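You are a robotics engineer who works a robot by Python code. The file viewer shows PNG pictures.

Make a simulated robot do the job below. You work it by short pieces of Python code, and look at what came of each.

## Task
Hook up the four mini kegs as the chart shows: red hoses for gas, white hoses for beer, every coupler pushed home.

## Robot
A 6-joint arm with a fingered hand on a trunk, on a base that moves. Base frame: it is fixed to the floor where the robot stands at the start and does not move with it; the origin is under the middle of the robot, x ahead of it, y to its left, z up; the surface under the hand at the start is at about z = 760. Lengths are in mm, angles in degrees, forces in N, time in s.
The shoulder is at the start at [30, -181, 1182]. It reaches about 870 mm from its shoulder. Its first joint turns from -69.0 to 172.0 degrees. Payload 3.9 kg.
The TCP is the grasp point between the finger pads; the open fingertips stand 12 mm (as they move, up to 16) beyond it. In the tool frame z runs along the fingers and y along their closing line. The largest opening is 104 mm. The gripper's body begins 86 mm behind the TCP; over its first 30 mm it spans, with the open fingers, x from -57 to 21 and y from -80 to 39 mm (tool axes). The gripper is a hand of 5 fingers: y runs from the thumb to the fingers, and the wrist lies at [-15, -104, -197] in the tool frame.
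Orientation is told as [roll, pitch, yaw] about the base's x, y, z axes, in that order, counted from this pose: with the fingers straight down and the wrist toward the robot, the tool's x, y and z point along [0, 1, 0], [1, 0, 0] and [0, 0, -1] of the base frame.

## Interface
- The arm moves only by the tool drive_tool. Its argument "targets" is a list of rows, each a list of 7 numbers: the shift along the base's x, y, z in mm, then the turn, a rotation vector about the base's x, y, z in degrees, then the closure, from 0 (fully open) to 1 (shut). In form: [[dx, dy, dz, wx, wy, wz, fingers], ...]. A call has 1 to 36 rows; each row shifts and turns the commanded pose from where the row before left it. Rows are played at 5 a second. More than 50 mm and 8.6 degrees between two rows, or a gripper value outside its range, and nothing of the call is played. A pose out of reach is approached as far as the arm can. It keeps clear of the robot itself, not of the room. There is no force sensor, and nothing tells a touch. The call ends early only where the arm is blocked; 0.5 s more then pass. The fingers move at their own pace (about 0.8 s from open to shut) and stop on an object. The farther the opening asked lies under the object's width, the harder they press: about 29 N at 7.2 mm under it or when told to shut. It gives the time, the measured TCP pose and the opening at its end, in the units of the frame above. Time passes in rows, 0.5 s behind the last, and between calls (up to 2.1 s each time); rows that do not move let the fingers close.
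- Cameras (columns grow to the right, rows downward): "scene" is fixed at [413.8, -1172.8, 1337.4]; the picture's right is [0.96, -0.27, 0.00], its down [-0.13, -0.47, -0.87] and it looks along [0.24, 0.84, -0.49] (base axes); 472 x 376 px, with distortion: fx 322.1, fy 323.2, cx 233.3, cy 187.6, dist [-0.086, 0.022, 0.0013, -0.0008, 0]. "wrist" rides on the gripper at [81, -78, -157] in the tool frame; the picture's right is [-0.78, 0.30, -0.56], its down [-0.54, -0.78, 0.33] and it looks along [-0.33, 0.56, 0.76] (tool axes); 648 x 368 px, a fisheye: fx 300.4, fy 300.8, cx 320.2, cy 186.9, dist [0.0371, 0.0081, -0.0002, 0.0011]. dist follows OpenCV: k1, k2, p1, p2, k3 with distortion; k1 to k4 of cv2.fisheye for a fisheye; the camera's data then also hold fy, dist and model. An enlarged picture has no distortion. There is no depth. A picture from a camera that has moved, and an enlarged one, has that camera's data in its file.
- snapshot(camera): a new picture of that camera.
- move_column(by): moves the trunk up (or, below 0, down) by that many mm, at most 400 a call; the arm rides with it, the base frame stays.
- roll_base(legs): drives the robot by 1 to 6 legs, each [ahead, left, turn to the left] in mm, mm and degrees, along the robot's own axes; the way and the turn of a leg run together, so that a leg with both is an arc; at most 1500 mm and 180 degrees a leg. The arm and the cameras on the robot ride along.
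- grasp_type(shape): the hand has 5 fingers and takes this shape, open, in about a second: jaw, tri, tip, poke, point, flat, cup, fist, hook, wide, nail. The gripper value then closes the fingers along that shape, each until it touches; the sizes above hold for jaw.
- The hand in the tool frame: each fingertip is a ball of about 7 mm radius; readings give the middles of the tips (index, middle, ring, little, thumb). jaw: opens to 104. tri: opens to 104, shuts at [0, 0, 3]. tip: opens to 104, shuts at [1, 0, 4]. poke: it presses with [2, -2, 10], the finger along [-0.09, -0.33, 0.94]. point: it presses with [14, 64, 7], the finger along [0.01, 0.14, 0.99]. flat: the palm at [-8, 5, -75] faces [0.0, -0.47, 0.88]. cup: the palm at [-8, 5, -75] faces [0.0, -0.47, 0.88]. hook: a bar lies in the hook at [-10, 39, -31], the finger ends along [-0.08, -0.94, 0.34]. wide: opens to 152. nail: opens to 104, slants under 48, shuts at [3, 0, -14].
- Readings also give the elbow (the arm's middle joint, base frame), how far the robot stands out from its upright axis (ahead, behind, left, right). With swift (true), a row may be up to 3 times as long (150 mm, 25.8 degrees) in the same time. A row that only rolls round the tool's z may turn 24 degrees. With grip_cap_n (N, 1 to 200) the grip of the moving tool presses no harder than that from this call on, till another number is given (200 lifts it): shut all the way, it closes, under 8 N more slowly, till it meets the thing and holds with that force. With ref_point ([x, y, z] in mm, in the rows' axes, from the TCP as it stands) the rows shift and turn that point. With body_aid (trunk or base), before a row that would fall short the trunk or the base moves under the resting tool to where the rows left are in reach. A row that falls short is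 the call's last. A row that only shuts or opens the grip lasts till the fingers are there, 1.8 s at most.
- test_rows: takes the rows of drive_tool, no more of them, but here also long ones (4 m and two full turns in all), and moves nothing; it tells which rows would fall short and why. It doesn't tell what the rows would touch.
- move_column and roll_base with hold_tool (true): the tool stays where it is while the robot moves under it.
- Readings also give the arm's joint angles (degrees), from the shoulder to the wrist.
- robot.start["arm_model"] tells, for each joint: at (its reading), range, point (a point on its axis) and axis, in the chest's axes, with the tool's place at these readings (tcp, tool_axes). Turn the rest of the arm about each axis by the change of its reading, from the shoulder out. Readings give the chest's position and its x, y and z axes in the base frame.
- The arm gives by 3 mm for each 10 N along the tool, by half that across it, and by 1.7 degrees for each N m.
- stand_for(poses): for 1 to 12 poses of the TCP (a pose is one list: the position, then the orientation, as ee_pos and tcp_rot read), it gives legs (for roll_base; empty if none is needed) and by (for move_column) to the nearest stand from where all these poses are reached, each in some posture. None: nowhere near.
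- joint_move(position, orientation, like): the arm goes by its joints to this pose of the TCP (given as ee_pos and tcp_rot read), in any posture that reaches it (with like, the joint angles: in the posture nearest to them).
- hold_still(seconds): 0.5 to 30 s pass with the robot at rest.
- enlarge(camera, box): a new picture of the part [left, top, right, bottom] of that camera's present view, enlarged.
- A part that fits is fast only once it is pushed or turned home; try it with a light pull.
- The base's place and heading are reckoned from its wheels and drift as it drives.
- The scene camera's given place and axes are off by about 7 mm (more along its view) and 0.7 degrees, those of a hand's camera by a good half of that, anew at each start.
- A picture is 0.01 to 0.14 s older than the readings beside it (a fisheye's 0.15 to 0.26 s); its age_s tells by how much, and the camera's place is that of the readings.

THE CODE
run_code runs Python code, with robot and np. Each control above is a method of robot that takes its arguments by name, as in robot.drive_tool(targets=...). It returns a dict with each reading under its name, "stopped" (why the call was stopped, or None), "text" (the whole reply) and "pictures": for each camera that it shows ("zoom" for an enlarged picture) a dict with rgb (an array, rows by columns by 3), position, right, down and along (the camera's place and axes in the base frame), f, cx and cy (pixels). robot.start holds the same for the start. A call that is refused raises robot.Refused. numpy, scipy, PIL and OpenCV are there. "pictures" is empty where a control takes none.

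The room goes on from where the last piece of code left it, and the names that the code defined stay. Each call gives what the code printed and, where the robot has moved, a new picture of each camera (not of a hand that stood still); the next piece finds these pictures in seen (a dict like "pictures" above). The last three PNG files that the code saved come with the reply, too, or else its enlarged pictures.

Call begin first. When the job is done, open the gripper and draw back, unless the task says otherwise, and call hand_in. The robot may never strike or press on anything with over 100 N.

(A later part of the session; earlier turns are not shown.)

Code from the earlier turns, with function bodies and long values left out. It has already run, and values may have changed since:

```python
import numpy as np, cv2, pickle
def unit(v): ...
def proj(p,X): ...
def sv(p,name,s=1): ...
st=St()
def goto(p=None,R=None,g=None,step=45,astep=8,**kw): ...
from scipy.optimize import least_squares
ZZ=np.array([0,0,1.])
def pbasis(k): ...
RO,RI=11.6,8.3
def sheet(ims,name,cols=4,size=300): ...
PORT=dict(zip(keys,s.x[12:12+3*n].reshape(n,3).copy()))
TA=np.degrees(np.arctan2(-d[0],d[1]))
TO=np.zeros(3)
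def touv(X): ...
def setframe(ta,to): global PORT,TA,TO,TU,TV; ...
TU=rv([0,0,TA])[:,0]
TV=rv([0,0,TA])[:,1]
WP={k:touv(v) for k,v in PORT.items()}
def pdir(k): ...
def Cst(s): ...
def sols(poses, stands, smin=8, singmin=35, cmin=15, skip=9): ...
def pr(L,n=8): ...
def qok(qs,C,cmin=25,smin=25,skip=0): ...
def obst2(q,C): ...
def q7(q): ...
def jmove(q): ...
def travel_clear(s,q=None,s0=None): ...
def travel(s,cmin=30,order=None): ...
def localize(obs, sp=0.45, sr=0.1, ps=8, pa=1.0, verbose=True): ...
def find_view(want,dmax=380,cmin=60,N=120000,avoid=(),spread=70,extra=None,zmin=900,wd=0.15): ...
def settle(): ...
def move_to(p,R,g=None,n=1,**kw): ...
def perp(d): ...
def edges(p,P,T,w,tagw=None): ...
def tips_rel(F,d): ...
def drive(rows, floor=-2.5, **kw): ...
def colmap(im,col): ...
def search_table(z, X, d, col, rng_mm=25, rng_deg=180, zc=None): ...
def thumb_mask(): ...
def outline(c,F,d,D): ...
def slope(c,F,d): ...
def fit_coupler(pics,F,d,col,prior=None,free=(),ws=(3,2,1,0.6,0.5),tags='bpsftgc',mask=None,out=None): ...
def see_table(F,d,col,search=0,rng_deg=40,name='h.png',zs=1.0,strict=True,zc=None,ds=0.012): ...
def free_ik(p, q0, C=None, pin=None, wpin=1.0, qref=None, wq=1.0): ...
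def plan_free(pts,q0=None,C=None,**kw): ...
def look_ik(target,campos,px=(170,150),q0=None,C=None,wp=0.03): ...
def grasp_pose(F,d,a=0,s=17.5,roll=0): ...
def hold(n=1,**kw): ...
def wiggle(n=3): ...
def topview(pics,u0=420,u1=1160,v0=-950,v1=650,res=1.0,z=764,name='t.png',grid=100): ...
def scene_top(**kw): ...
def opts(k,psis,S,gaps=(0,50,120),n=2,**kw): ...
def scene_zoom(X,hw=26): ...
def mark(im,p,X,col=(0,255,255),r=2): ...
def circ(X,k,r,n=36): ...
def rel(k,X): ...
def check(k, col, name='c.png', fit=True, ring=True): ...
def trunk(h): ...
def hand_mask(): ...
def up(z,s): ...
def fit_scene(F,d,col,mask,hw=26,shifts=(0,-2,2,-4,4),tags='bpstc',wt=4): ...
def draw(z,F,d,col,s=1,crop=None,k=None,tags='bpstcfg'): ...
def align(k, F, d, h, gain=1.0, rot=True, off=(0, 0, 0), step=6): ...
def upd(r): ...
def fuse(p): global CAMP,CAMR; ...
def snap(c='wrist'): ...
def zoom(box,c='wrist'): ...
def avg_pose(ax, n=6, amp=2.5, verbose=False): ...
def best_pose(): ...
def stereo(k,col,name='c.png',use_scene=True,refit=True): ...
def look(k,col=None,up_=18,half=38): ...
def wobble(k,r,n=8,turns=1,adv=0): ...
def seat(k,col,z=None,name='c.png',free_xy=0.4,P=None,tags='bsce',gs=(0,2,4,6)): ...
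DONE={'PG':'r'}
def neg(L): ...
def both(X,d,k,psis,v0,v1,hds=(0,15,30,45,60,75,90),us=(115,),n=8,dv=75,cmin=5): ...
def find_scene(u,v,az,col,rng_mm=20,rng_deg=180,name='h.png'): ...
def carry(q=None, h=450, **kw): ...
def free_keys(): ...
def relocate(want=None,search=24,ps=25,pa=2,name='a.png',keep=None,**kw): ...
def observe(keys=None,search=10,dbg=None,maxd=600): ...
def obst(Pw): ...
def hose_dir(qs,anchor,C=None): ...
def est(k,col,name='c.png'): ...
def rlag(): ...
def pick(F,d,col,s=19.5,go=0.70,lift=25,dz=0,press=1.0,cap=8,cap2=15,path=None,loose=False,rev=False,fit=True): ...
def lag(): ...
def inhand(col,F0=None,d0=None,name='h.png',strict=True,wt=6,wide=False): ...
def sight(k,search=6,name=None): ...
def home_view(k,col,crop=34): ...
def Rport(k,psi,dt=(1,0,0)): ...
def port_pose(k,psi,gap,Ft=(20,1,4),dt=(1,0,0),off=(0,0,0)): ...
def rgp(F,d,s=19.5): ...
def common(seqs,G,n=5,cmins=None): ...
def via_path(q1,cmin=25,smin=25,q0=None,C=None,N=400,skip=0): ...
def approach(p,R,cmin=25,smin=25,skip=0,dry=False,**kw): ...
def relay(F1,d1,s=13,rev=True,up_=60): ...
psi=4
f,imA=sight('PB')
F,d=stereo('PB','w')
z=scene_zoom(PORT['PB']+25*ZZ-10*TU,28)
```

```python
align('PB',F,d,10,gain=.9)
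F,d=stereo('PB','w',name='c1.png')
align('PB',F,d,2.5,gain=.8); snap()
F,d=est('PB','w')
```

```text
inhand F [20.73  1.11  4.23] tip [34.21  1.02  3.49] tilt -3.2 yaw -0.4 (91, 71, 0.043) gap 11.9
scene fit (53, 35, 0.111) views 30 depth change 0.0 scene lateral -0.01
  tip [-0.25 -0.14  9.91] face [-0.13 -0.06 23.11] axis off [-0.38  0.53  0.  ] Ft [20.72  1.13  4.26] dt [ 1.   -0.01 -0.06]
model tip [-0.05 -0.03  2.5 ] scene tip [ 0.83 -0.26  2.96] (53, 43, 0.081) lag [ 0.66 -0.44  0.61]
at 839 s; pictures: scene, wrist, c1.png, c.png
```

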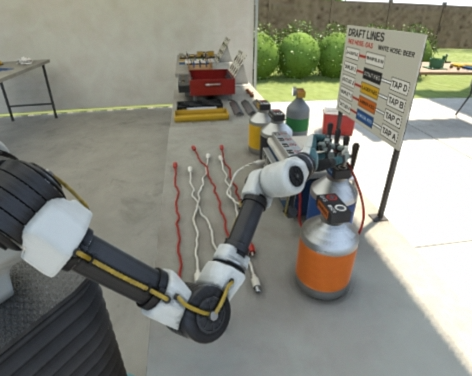

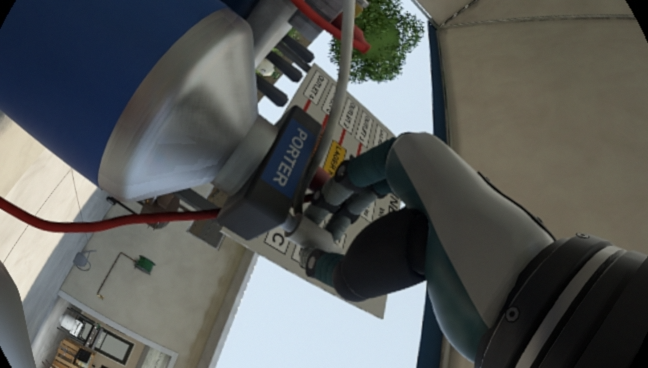

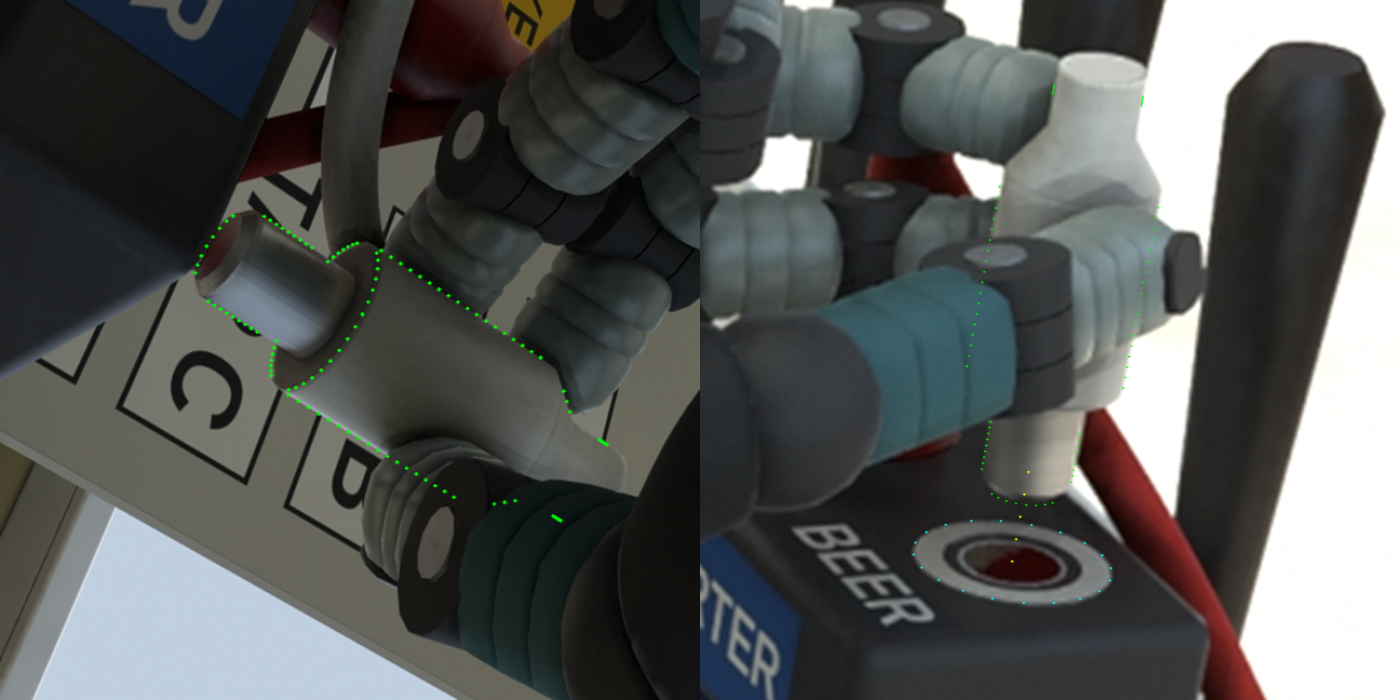

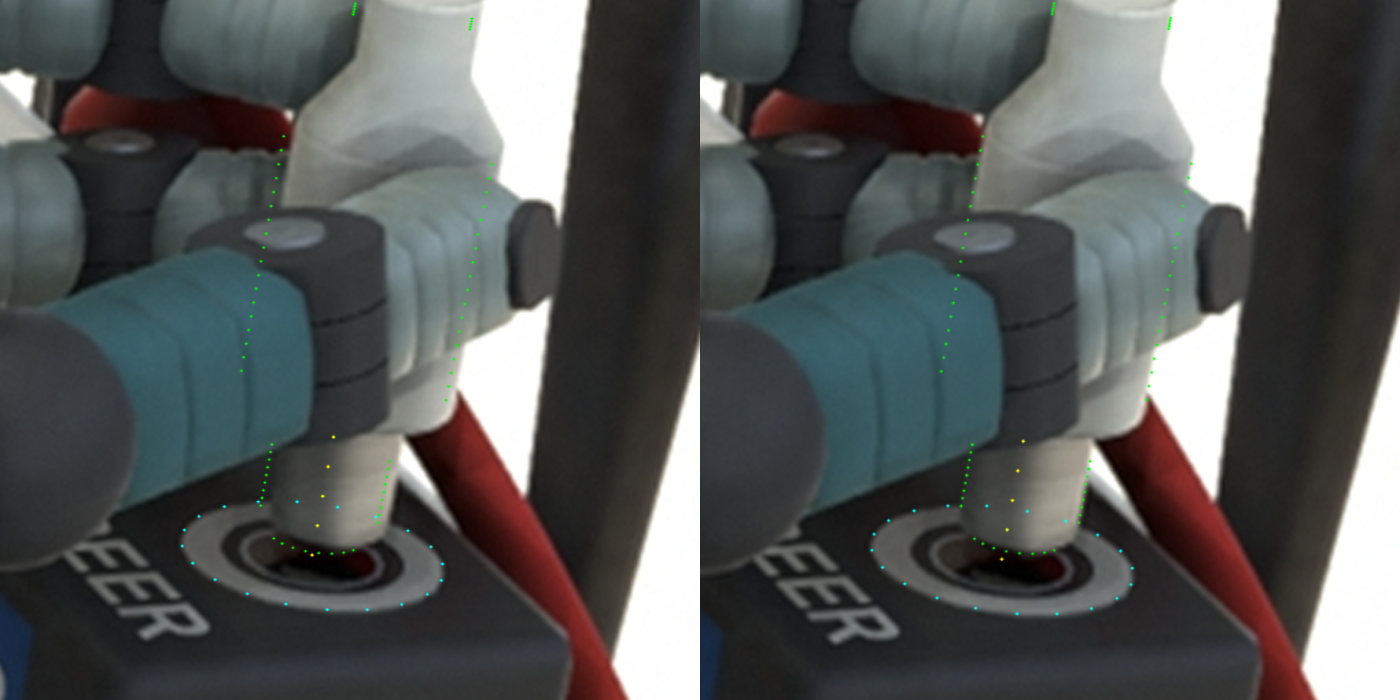

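```python
goto(st.cp-0.6*TU+0.3*TV)
ims=[]
for i in range(4):
    goto(st.cp-2.5*ZZ); l=lag(); print(i,l,st.r['finger_gap']); ims.append(look('PB'))
    if l[2]>2.5: break
sheet(ims,'c.png',cols=4,size=400)
```

```text
0 [ 0.57 -0.45  0.77] 11.8
1 [ 0.07 -0.57  0.92] 11.8
2 [-0.9   0.06  1.28] 11.8
3 [0.21 1.29 3.3 ] 11.8
at 842 s; pictures: scene, wrist, c.png
```

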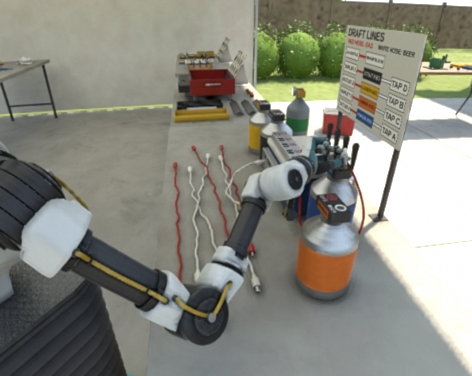

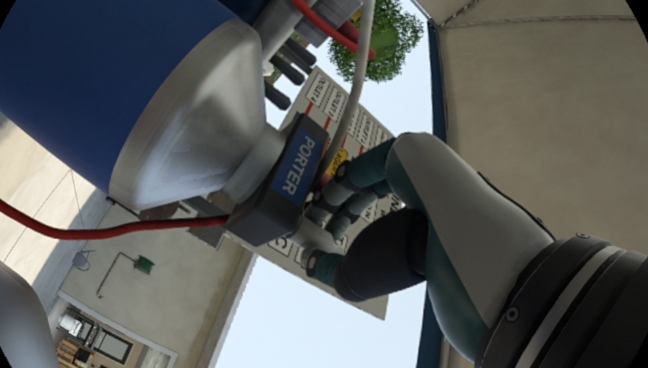

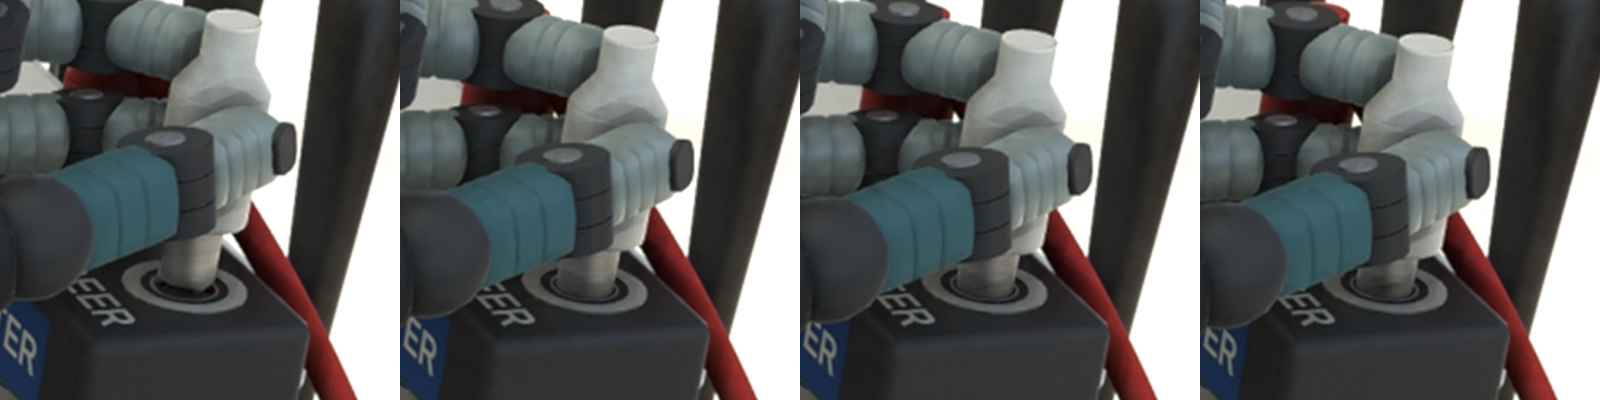

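```python
goto(st.cp+0.8*TV); hold(2,grip_cap_n=25)
ims=[]
for i in range(4):
    wobble('PB',1.5,turns=2,adv=1.5); l=lag(); print(i,l,rlag(),st.r['finger_gap']); ims.append(look('PB'))
    if l[2]>6: break
sheet(ims,'c.png',cols=4,size=400)
```

```text
0 [-0.53  0.03  1.66] [-0.05  0.02 -0.16] 8.6
1 [-0.39 -0.31  1.97] [-0.03 -0.09 -0.2 ] 8.5
2 [0.68 0.09 3.15] [ 0.09 -0.16 -0.14] 8.5
3 [-0.87  0.51  4.28] [ 0.01 -0.14 -0.09] 8.4
at 858 s; pictures: scene, wrist, c.png
```

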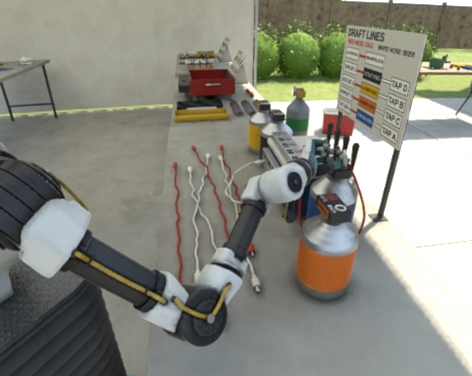

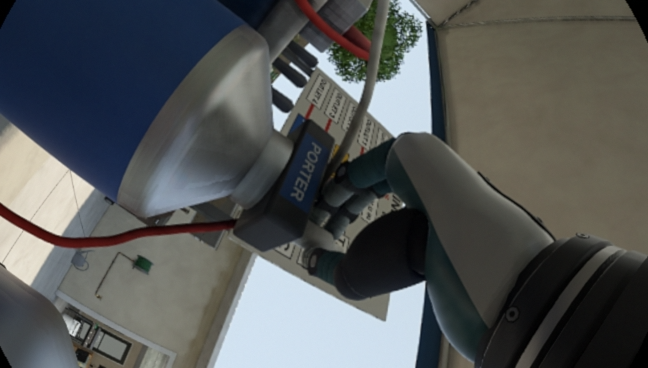

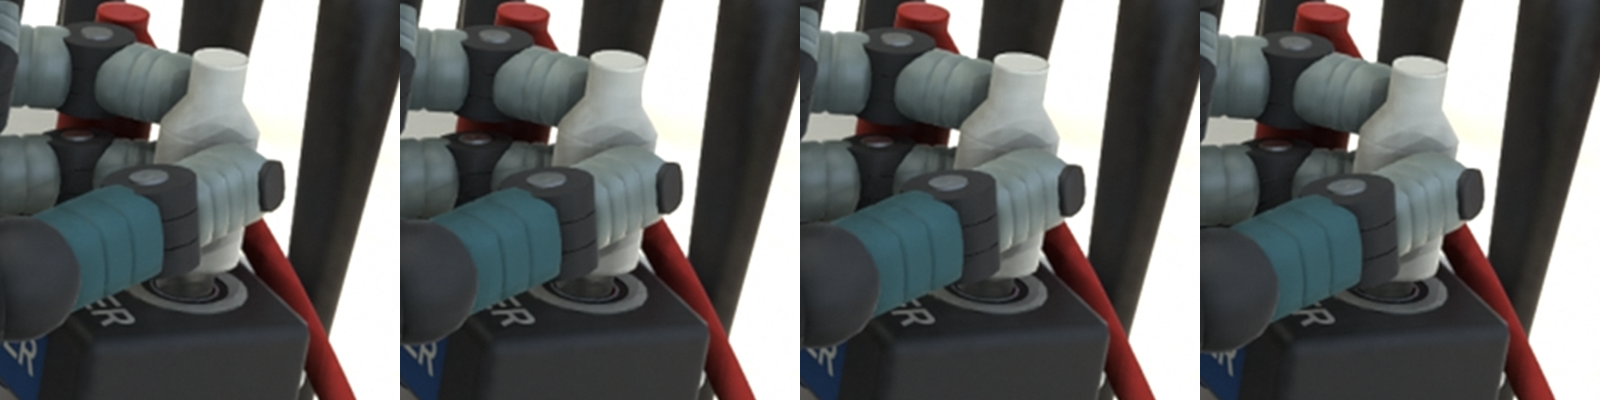

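```python
ims=[]
for i in range(4):
    wobble('PB',2.2,turns=2,adv=float(np.clip(6.5-l[2],0,2.5))); l=lag(); print(i,l,rlag(),st.r['finger_gap']); ims.append(home_view('PB','w'))
sheet(ims,'c.png',cols=4,size=400)
```

```text
0 [-0.5  -0.09  4.48] [ 0.1  -0.28 -0.12] 8.1
1 [-1.33  0.08  6.32] [ 0.37 -0.42 -0.04] 7.4
2 [-0.53  0.7   6.57] [ 0.22 -0.2  -0.08] 6.8
3 [-1.15  0.22  5.35] [ 0.17 -0.22 -0.08] 6.8
at 874 s; pictures: scene, wrist, c.png
```

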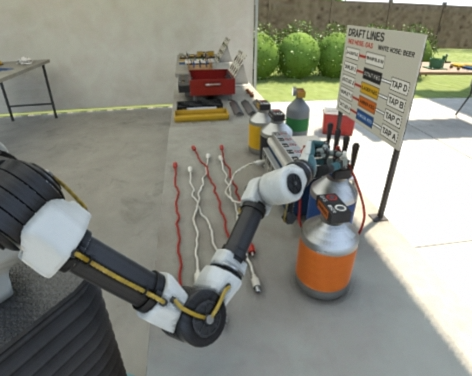

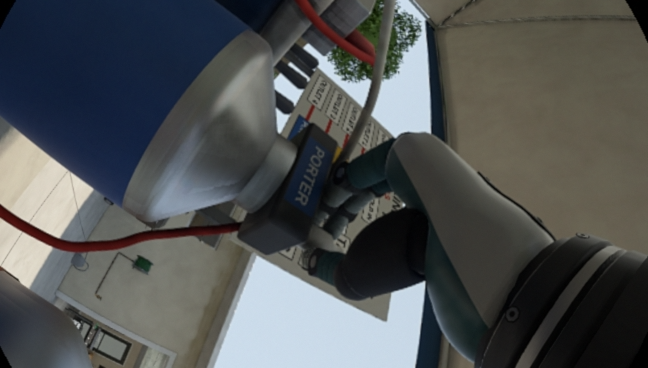

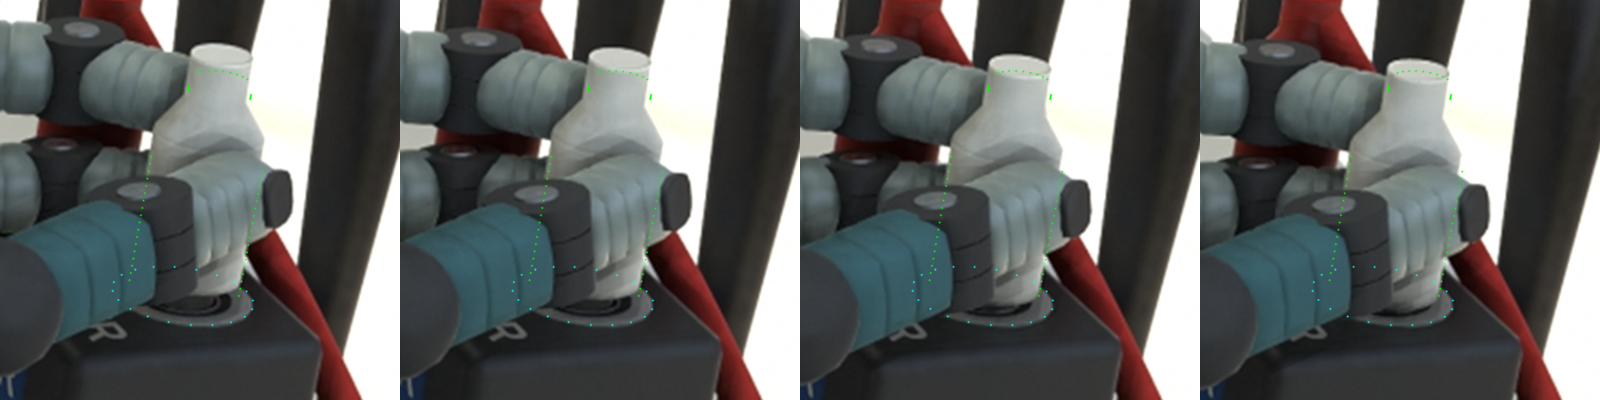

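```python
ims=[]
for i in range(4):
    wobble('PB',2.2,turns=2,adv=float(np.clip(6.8-l[2],0,2.5))); l=lag(); print(i,l,rlag(),st.r['finger_gap']); ims.append(home_view('PB','w'))
sheet(ims,'c.png',cols=4,size=400)
```

```text
0 [0.43 0.66 5.32] [ 0.23 -0.16 -0.09] 6.8
1 [0.45 0.8  6.23] [ 0.47 -0.3   0.01] 6.3
2 [0.54 0.91 6.78] [ 0.48 -0.23  0.02] 6.2
3 [-0.85  0.99  6.21] [ 0.49 -0.15 -0.04] 6.4
at 890 s; pictures: scene, wrist, c.png
```

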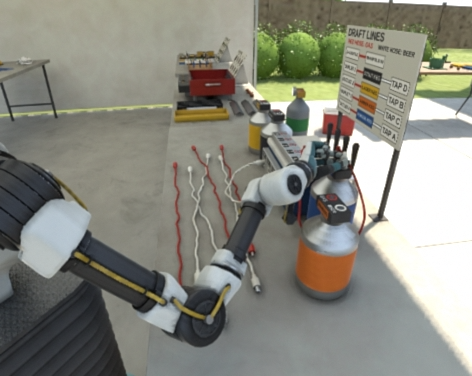

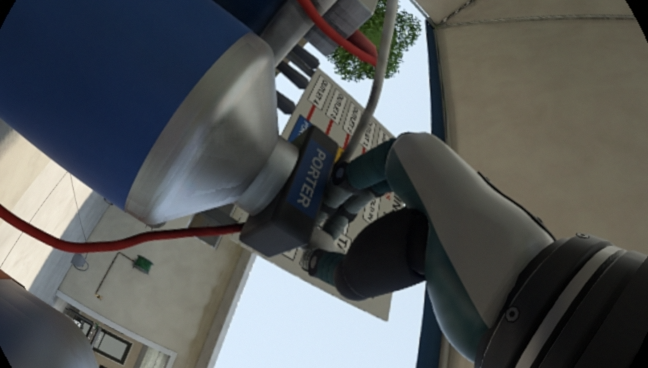

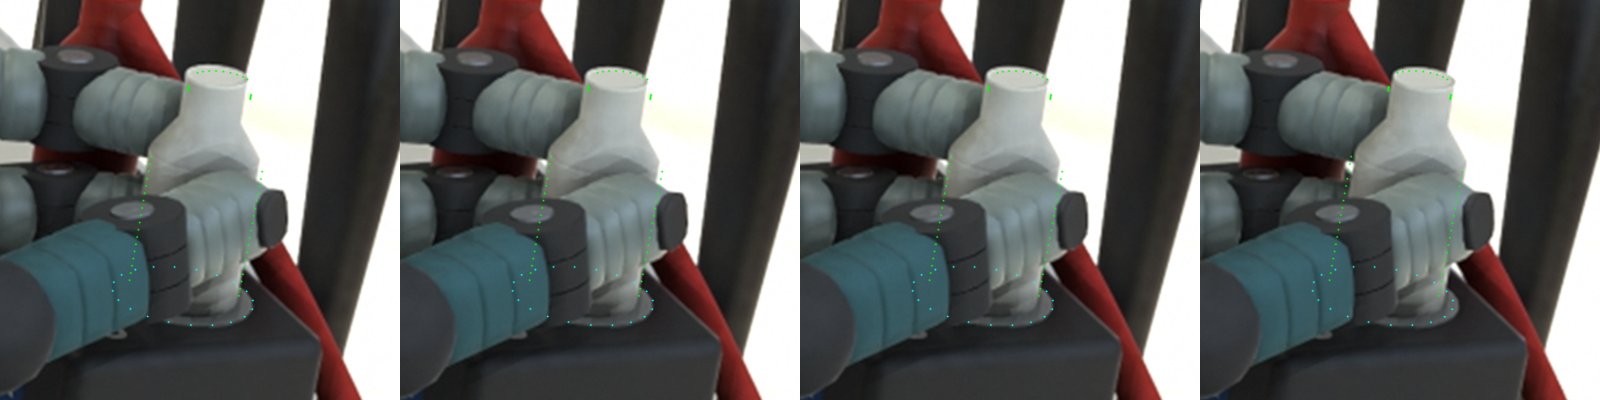

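```python
goto(st.cp+6.5*ZZ); goto(st.cp-2.5*st.R[:,1],g=0.76); settle(); print(st.r['fingertips'])
goto(st.cp-32*st.R[:,2]+4*ZZ,step=6); goto(st.cp-15*st.R[:,2]+30*ZZ,step=10); settle()
r=seat('PB','w',free_xy=1.5)
```

```text
[[8.0, 20.3, 3.4], [-7.5, 19.0, 4.0], [-25.0, -7.5, -55.0], [-36.2, -8.0, -62.1], [0.4, -20.4, 3.0]]
PB face [ 0.79 -2.07  0.79] lean [0.22 0.03 0.  ] (55, 44, 0.055)
at 898 s; pictures: scene, wrist, c.png
```

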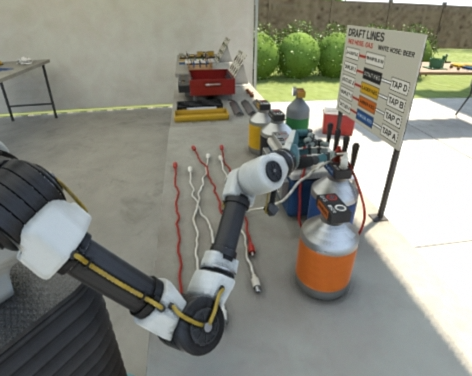

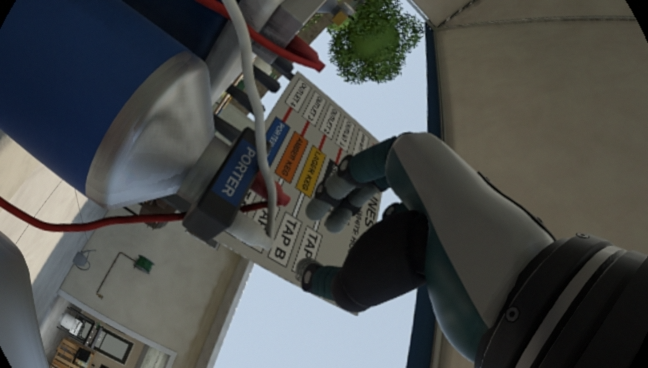

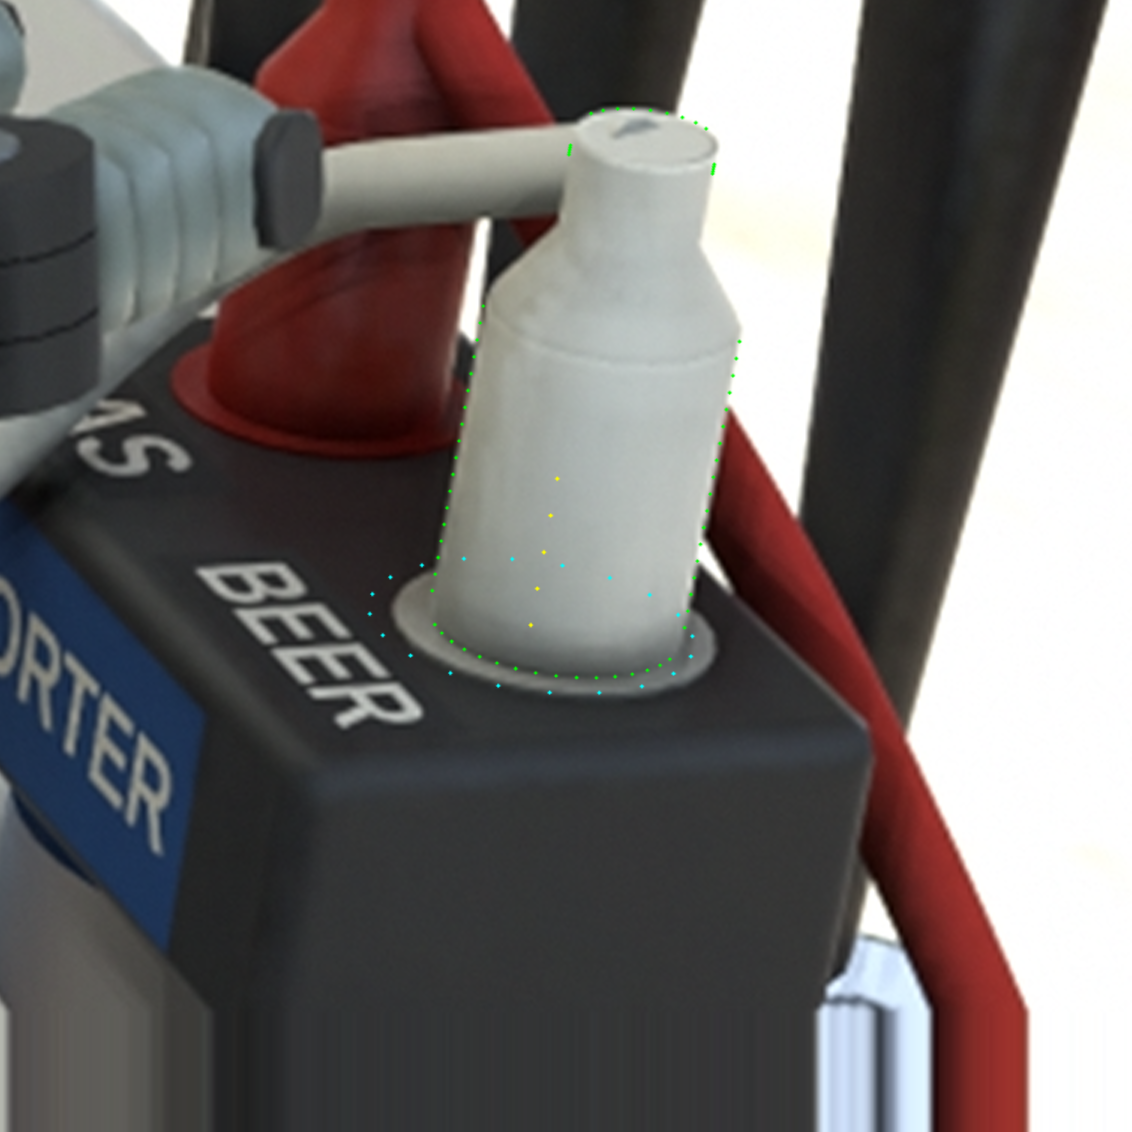

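```python
goto(st.cp-50*st.R[:,2]+50*ZZ,step=15); settle()
def seat2(k,col,search=4,name='c.png'):
    z=scene_zoom(PORT[k]-16*pdir(k),20); e1,e2=pbasis(k); t=np.radians(np.arange(0,360,5.)); X=PORT[k].copy(); v=unit(z['position']-X); vp=unit(v-(v@pdir(k))*pdir(k)); side=np.cross(pdir(k),vp)
    t=np.radians(np.linspace(-100,100,50)); Dv=np.cos(t)[:,None]*vp+np.sin(t)[:,None]*side; T=-np.sin(t)[:,None]*vp+np.cos(t)[:,None]*side
    for w in (2.0,1.2,0.8,0.6):
        e,n,ok,sc=edges(z,X+RO*Dv,T,w)
        s=least_squares(lambda x:((proj(z,X+x[0]*e1+x[1]*e2+RO*Dv)-e)*n).sum(1)[ok]/sc/0.1,[0,0],loss='cauchy'); X=X+s.x[0]*e1+s.x[1]*e2
    print('ring',rel(k,X),int(ok.sum()),round(np.median(np.abs(s.fun))*0.1,3))
    old=PORT[k].copy(); PORT[k]=X
    try: r=seat(k,col,z=z,free_xy=0.05,name=name)
    finally: PORT[k]=old
    return X
X=seat2('PB','w'); X2=seat2('PG','r',name='c1.png'); seat2('M4','r',name=None); seat2('A','w',name=None)
```

```text
ring [ 1.46 -0.97  0.  ] 50 0.027
PB face [ 0.   -0.    0.23] lean [0.25 0.06 0.  ] (55, 44, 0.044)
ring [-0.84 -0.82  0.  ] 49 0.254
PG face [ 0.02 -0.01  0.33] lean [0.47 1.18 0.  ] (41, 16, 0.174)
ring [ 0.04 -0.57  0.  ] 44 0.052
M4 face [ 0.01 -0.   -0.14] lean [-0.26  0.3   0.  ] (61, 29, 0.177)
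ring [-0.    1.85 -2.13] 41 0.083
A face [1.99 0.01 0.01] lean [ 0.    2.47 -0.97] (32, 17, 0.144)
at 900 s; pictures: scene, wrist, c.png, c1.png
```

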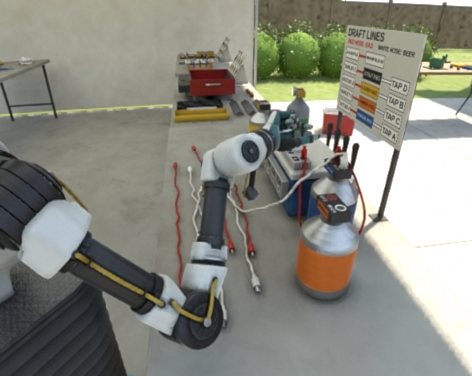

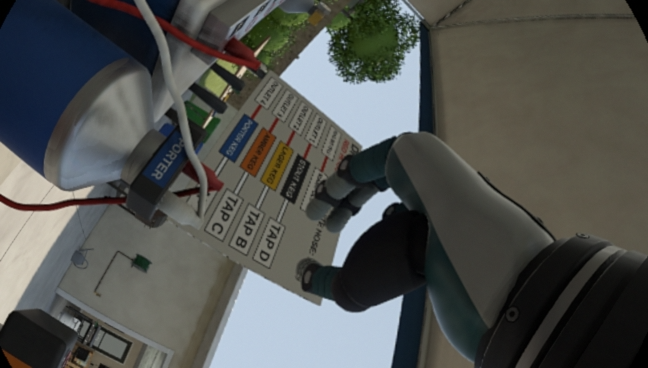

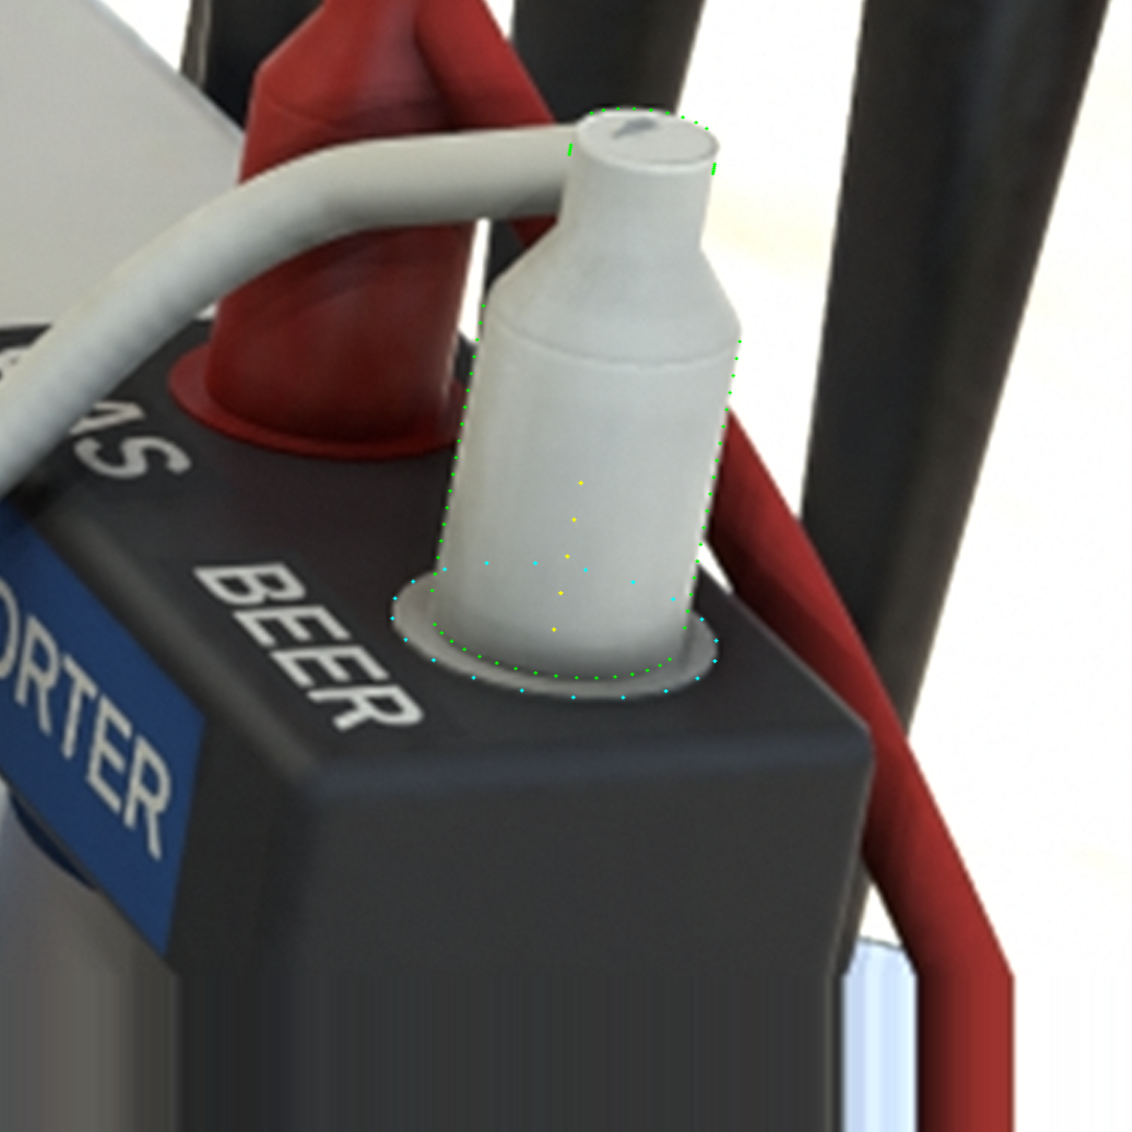

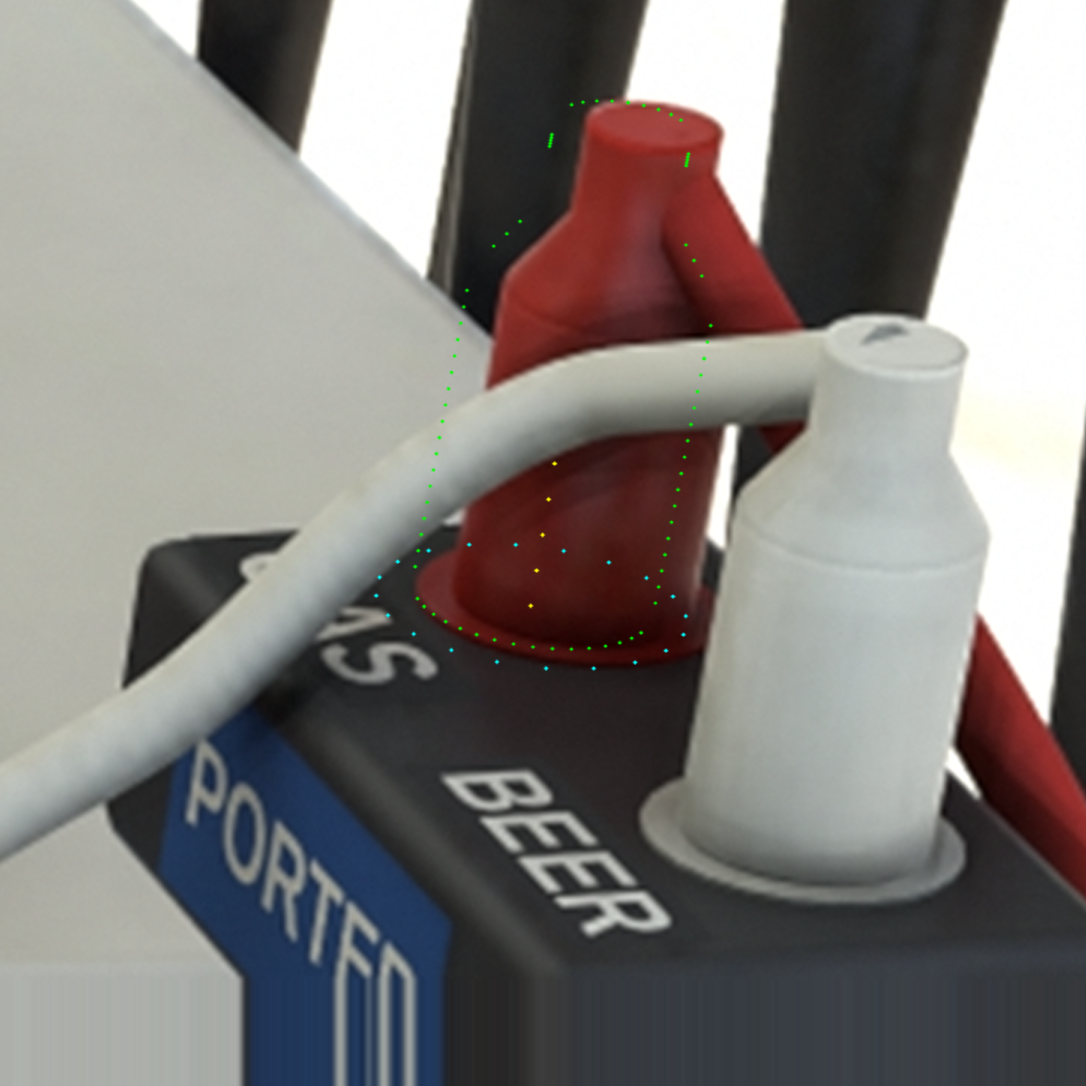

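```python
WP['PB']=touv(X); WP['PG']=WP['PG']+np.array([2.2,-0.9,0]); setframe(TA,TO)
X2=seat2('PG','r',name='c1.png'); WP['PG']=touv(X2); setframe(TA,TO); print(WP['PB'],WP['PG'])
```

```text
ring [ 0.08 -0.13  0.  ] 50 0.01
PG face [ 0.03 -0.02 -0.05] lean [-0.24  0.3   0.  ] (57, 43, 0.081)
[ 931.31 -430.98  986.54] [ 931.76 -389.02  986.5 ]
at 900 s; pictures: c1.png
```

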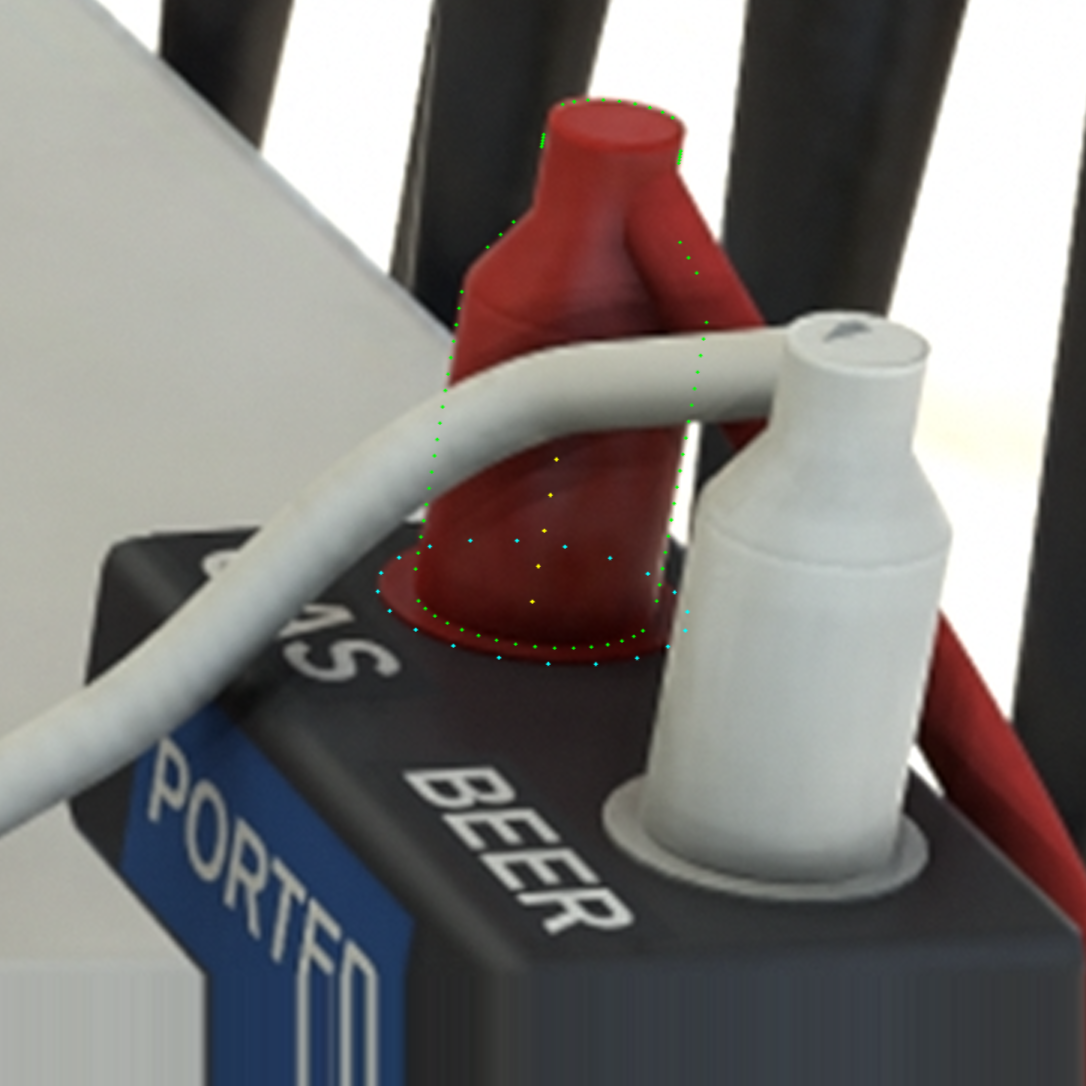

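```python
src='''
def press(k,col,psi,push=7,r=1.3,turns=2,h0=0.0,back=True):
    R=Rport(k,psi); d=pdir(k); top=PORT[k]-(39.6+h0)*d; P=top-R@[15.8,5.5,2]
    goto(g=1.0,grip_cap_n=25); hold(2)
    move_to(P-25*d,R,step=20); move_to(P-4*d,R,step=8); avg_pose(d,4,amp=1.5); goto(st.cp+(P-4*d-st.cp-st.off))
    goto(st.cp+6*d,step=3); l=lag(); print('touch',l)
    ax=np.array([TU,TV,ZZ])@d
    for i in range(3):
        more=push+l@ax
        if more<0.7: break
        goto(st.cp+min(more,4)*d,step=2); l=lag(); print('press',l)
    wobble(k,r,turns=turns); l=lag(); print('after wobble',l); im=home_view(k,col)
    if back: goto(st.cp-30*d,step=8); goto(st.cp-40*R[:,2]-15*d,step=15); settle()
    return im
'''
open('lib38.py','w').write(src); exec(src)
im=press('PB','w',0); sv(im,'c1.png')
X=seat2('PB','w')
```

```text
touch [-0.42 -1.32  1.82]
press [-0.47  0.84  5.94]
press [-0.36  0.96  6.85]
after wobble [-0.74  0.71  6.57]
ring [-0.02 -0.04  0.  ] 50 0.027
PB face [-0.03  0.01  0.1 ] lean [-0.12 -0.63  0.  ] (55, 46, 0.087)
at 919 s; pictures: scene, wrist, c1.png, c.png
```

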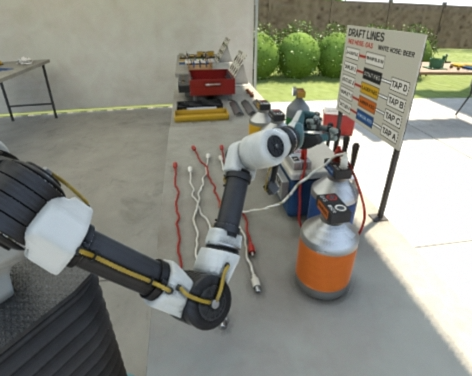

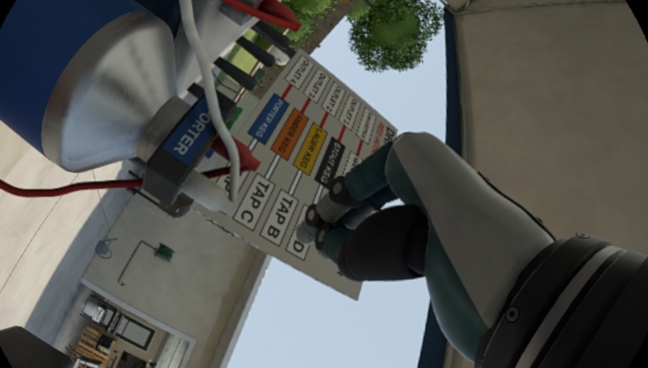

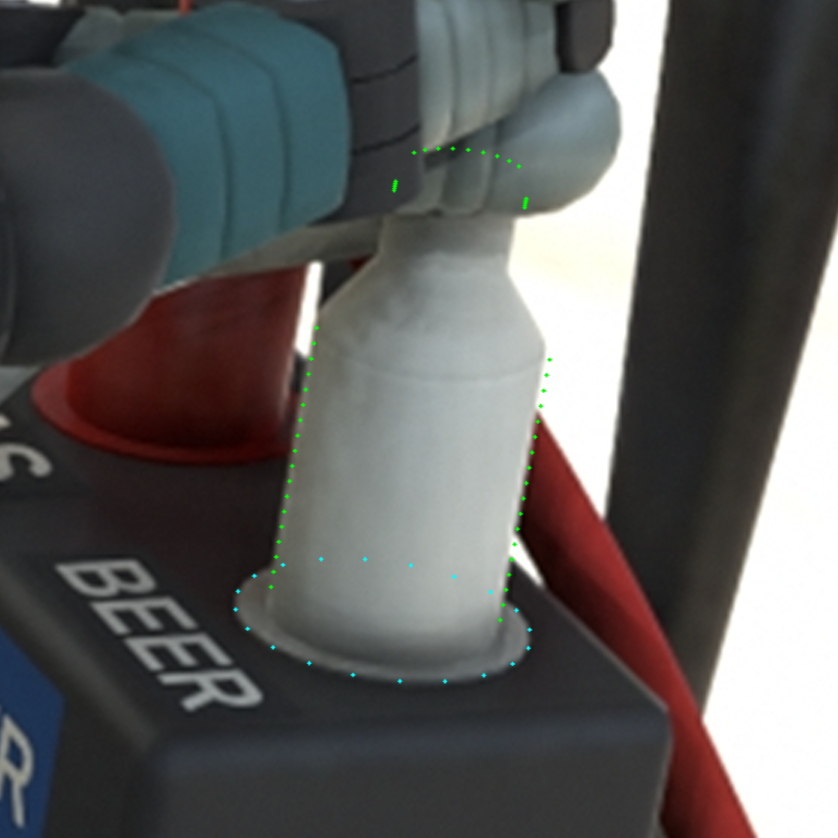

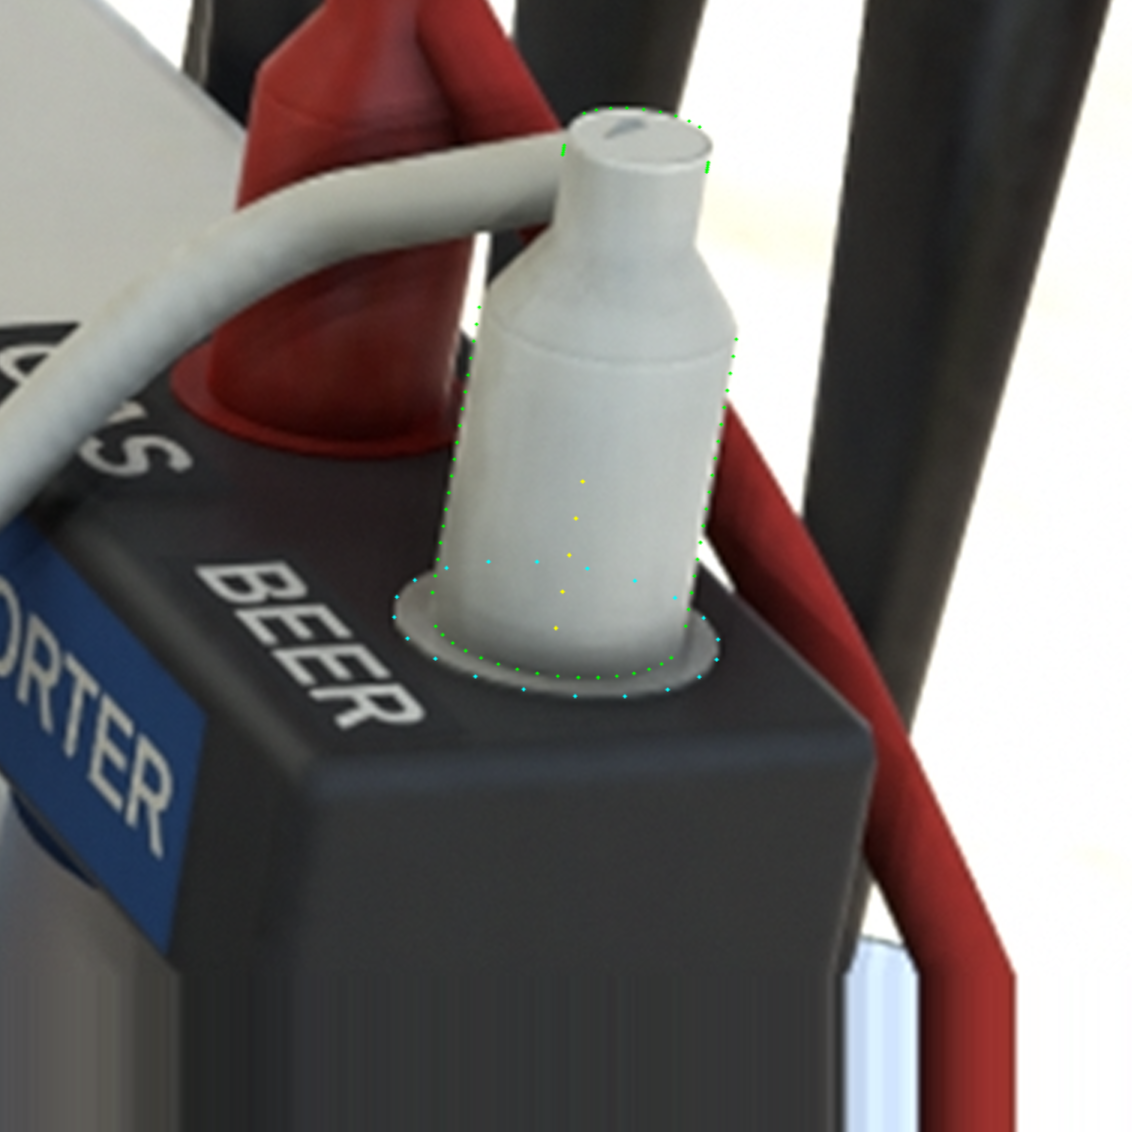

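```python
DONE['PB']='w'
goto(st.cp-50*st.R[:,2]+60*ZZ,g=0.7,step=25)
carry()
travel((120,-300,45,450))
relocate(['M1','M3','B','D'],search=30)
im=scene_top(v0=-800,v1=400)
```

```text
carry [ 756. -530. 1035.] 51 113 156
stand [ 109. -302.   45.  447.] move_first 48
loc [['IN', 'M1', 'M2', 'M3', 'B', 'C', 'D']] shift [-1.99 -0.29  0.  ] dyaw 0.07 maxres 0.4
at 934 s; pictures: scene, wrist, a.png, t.png
```

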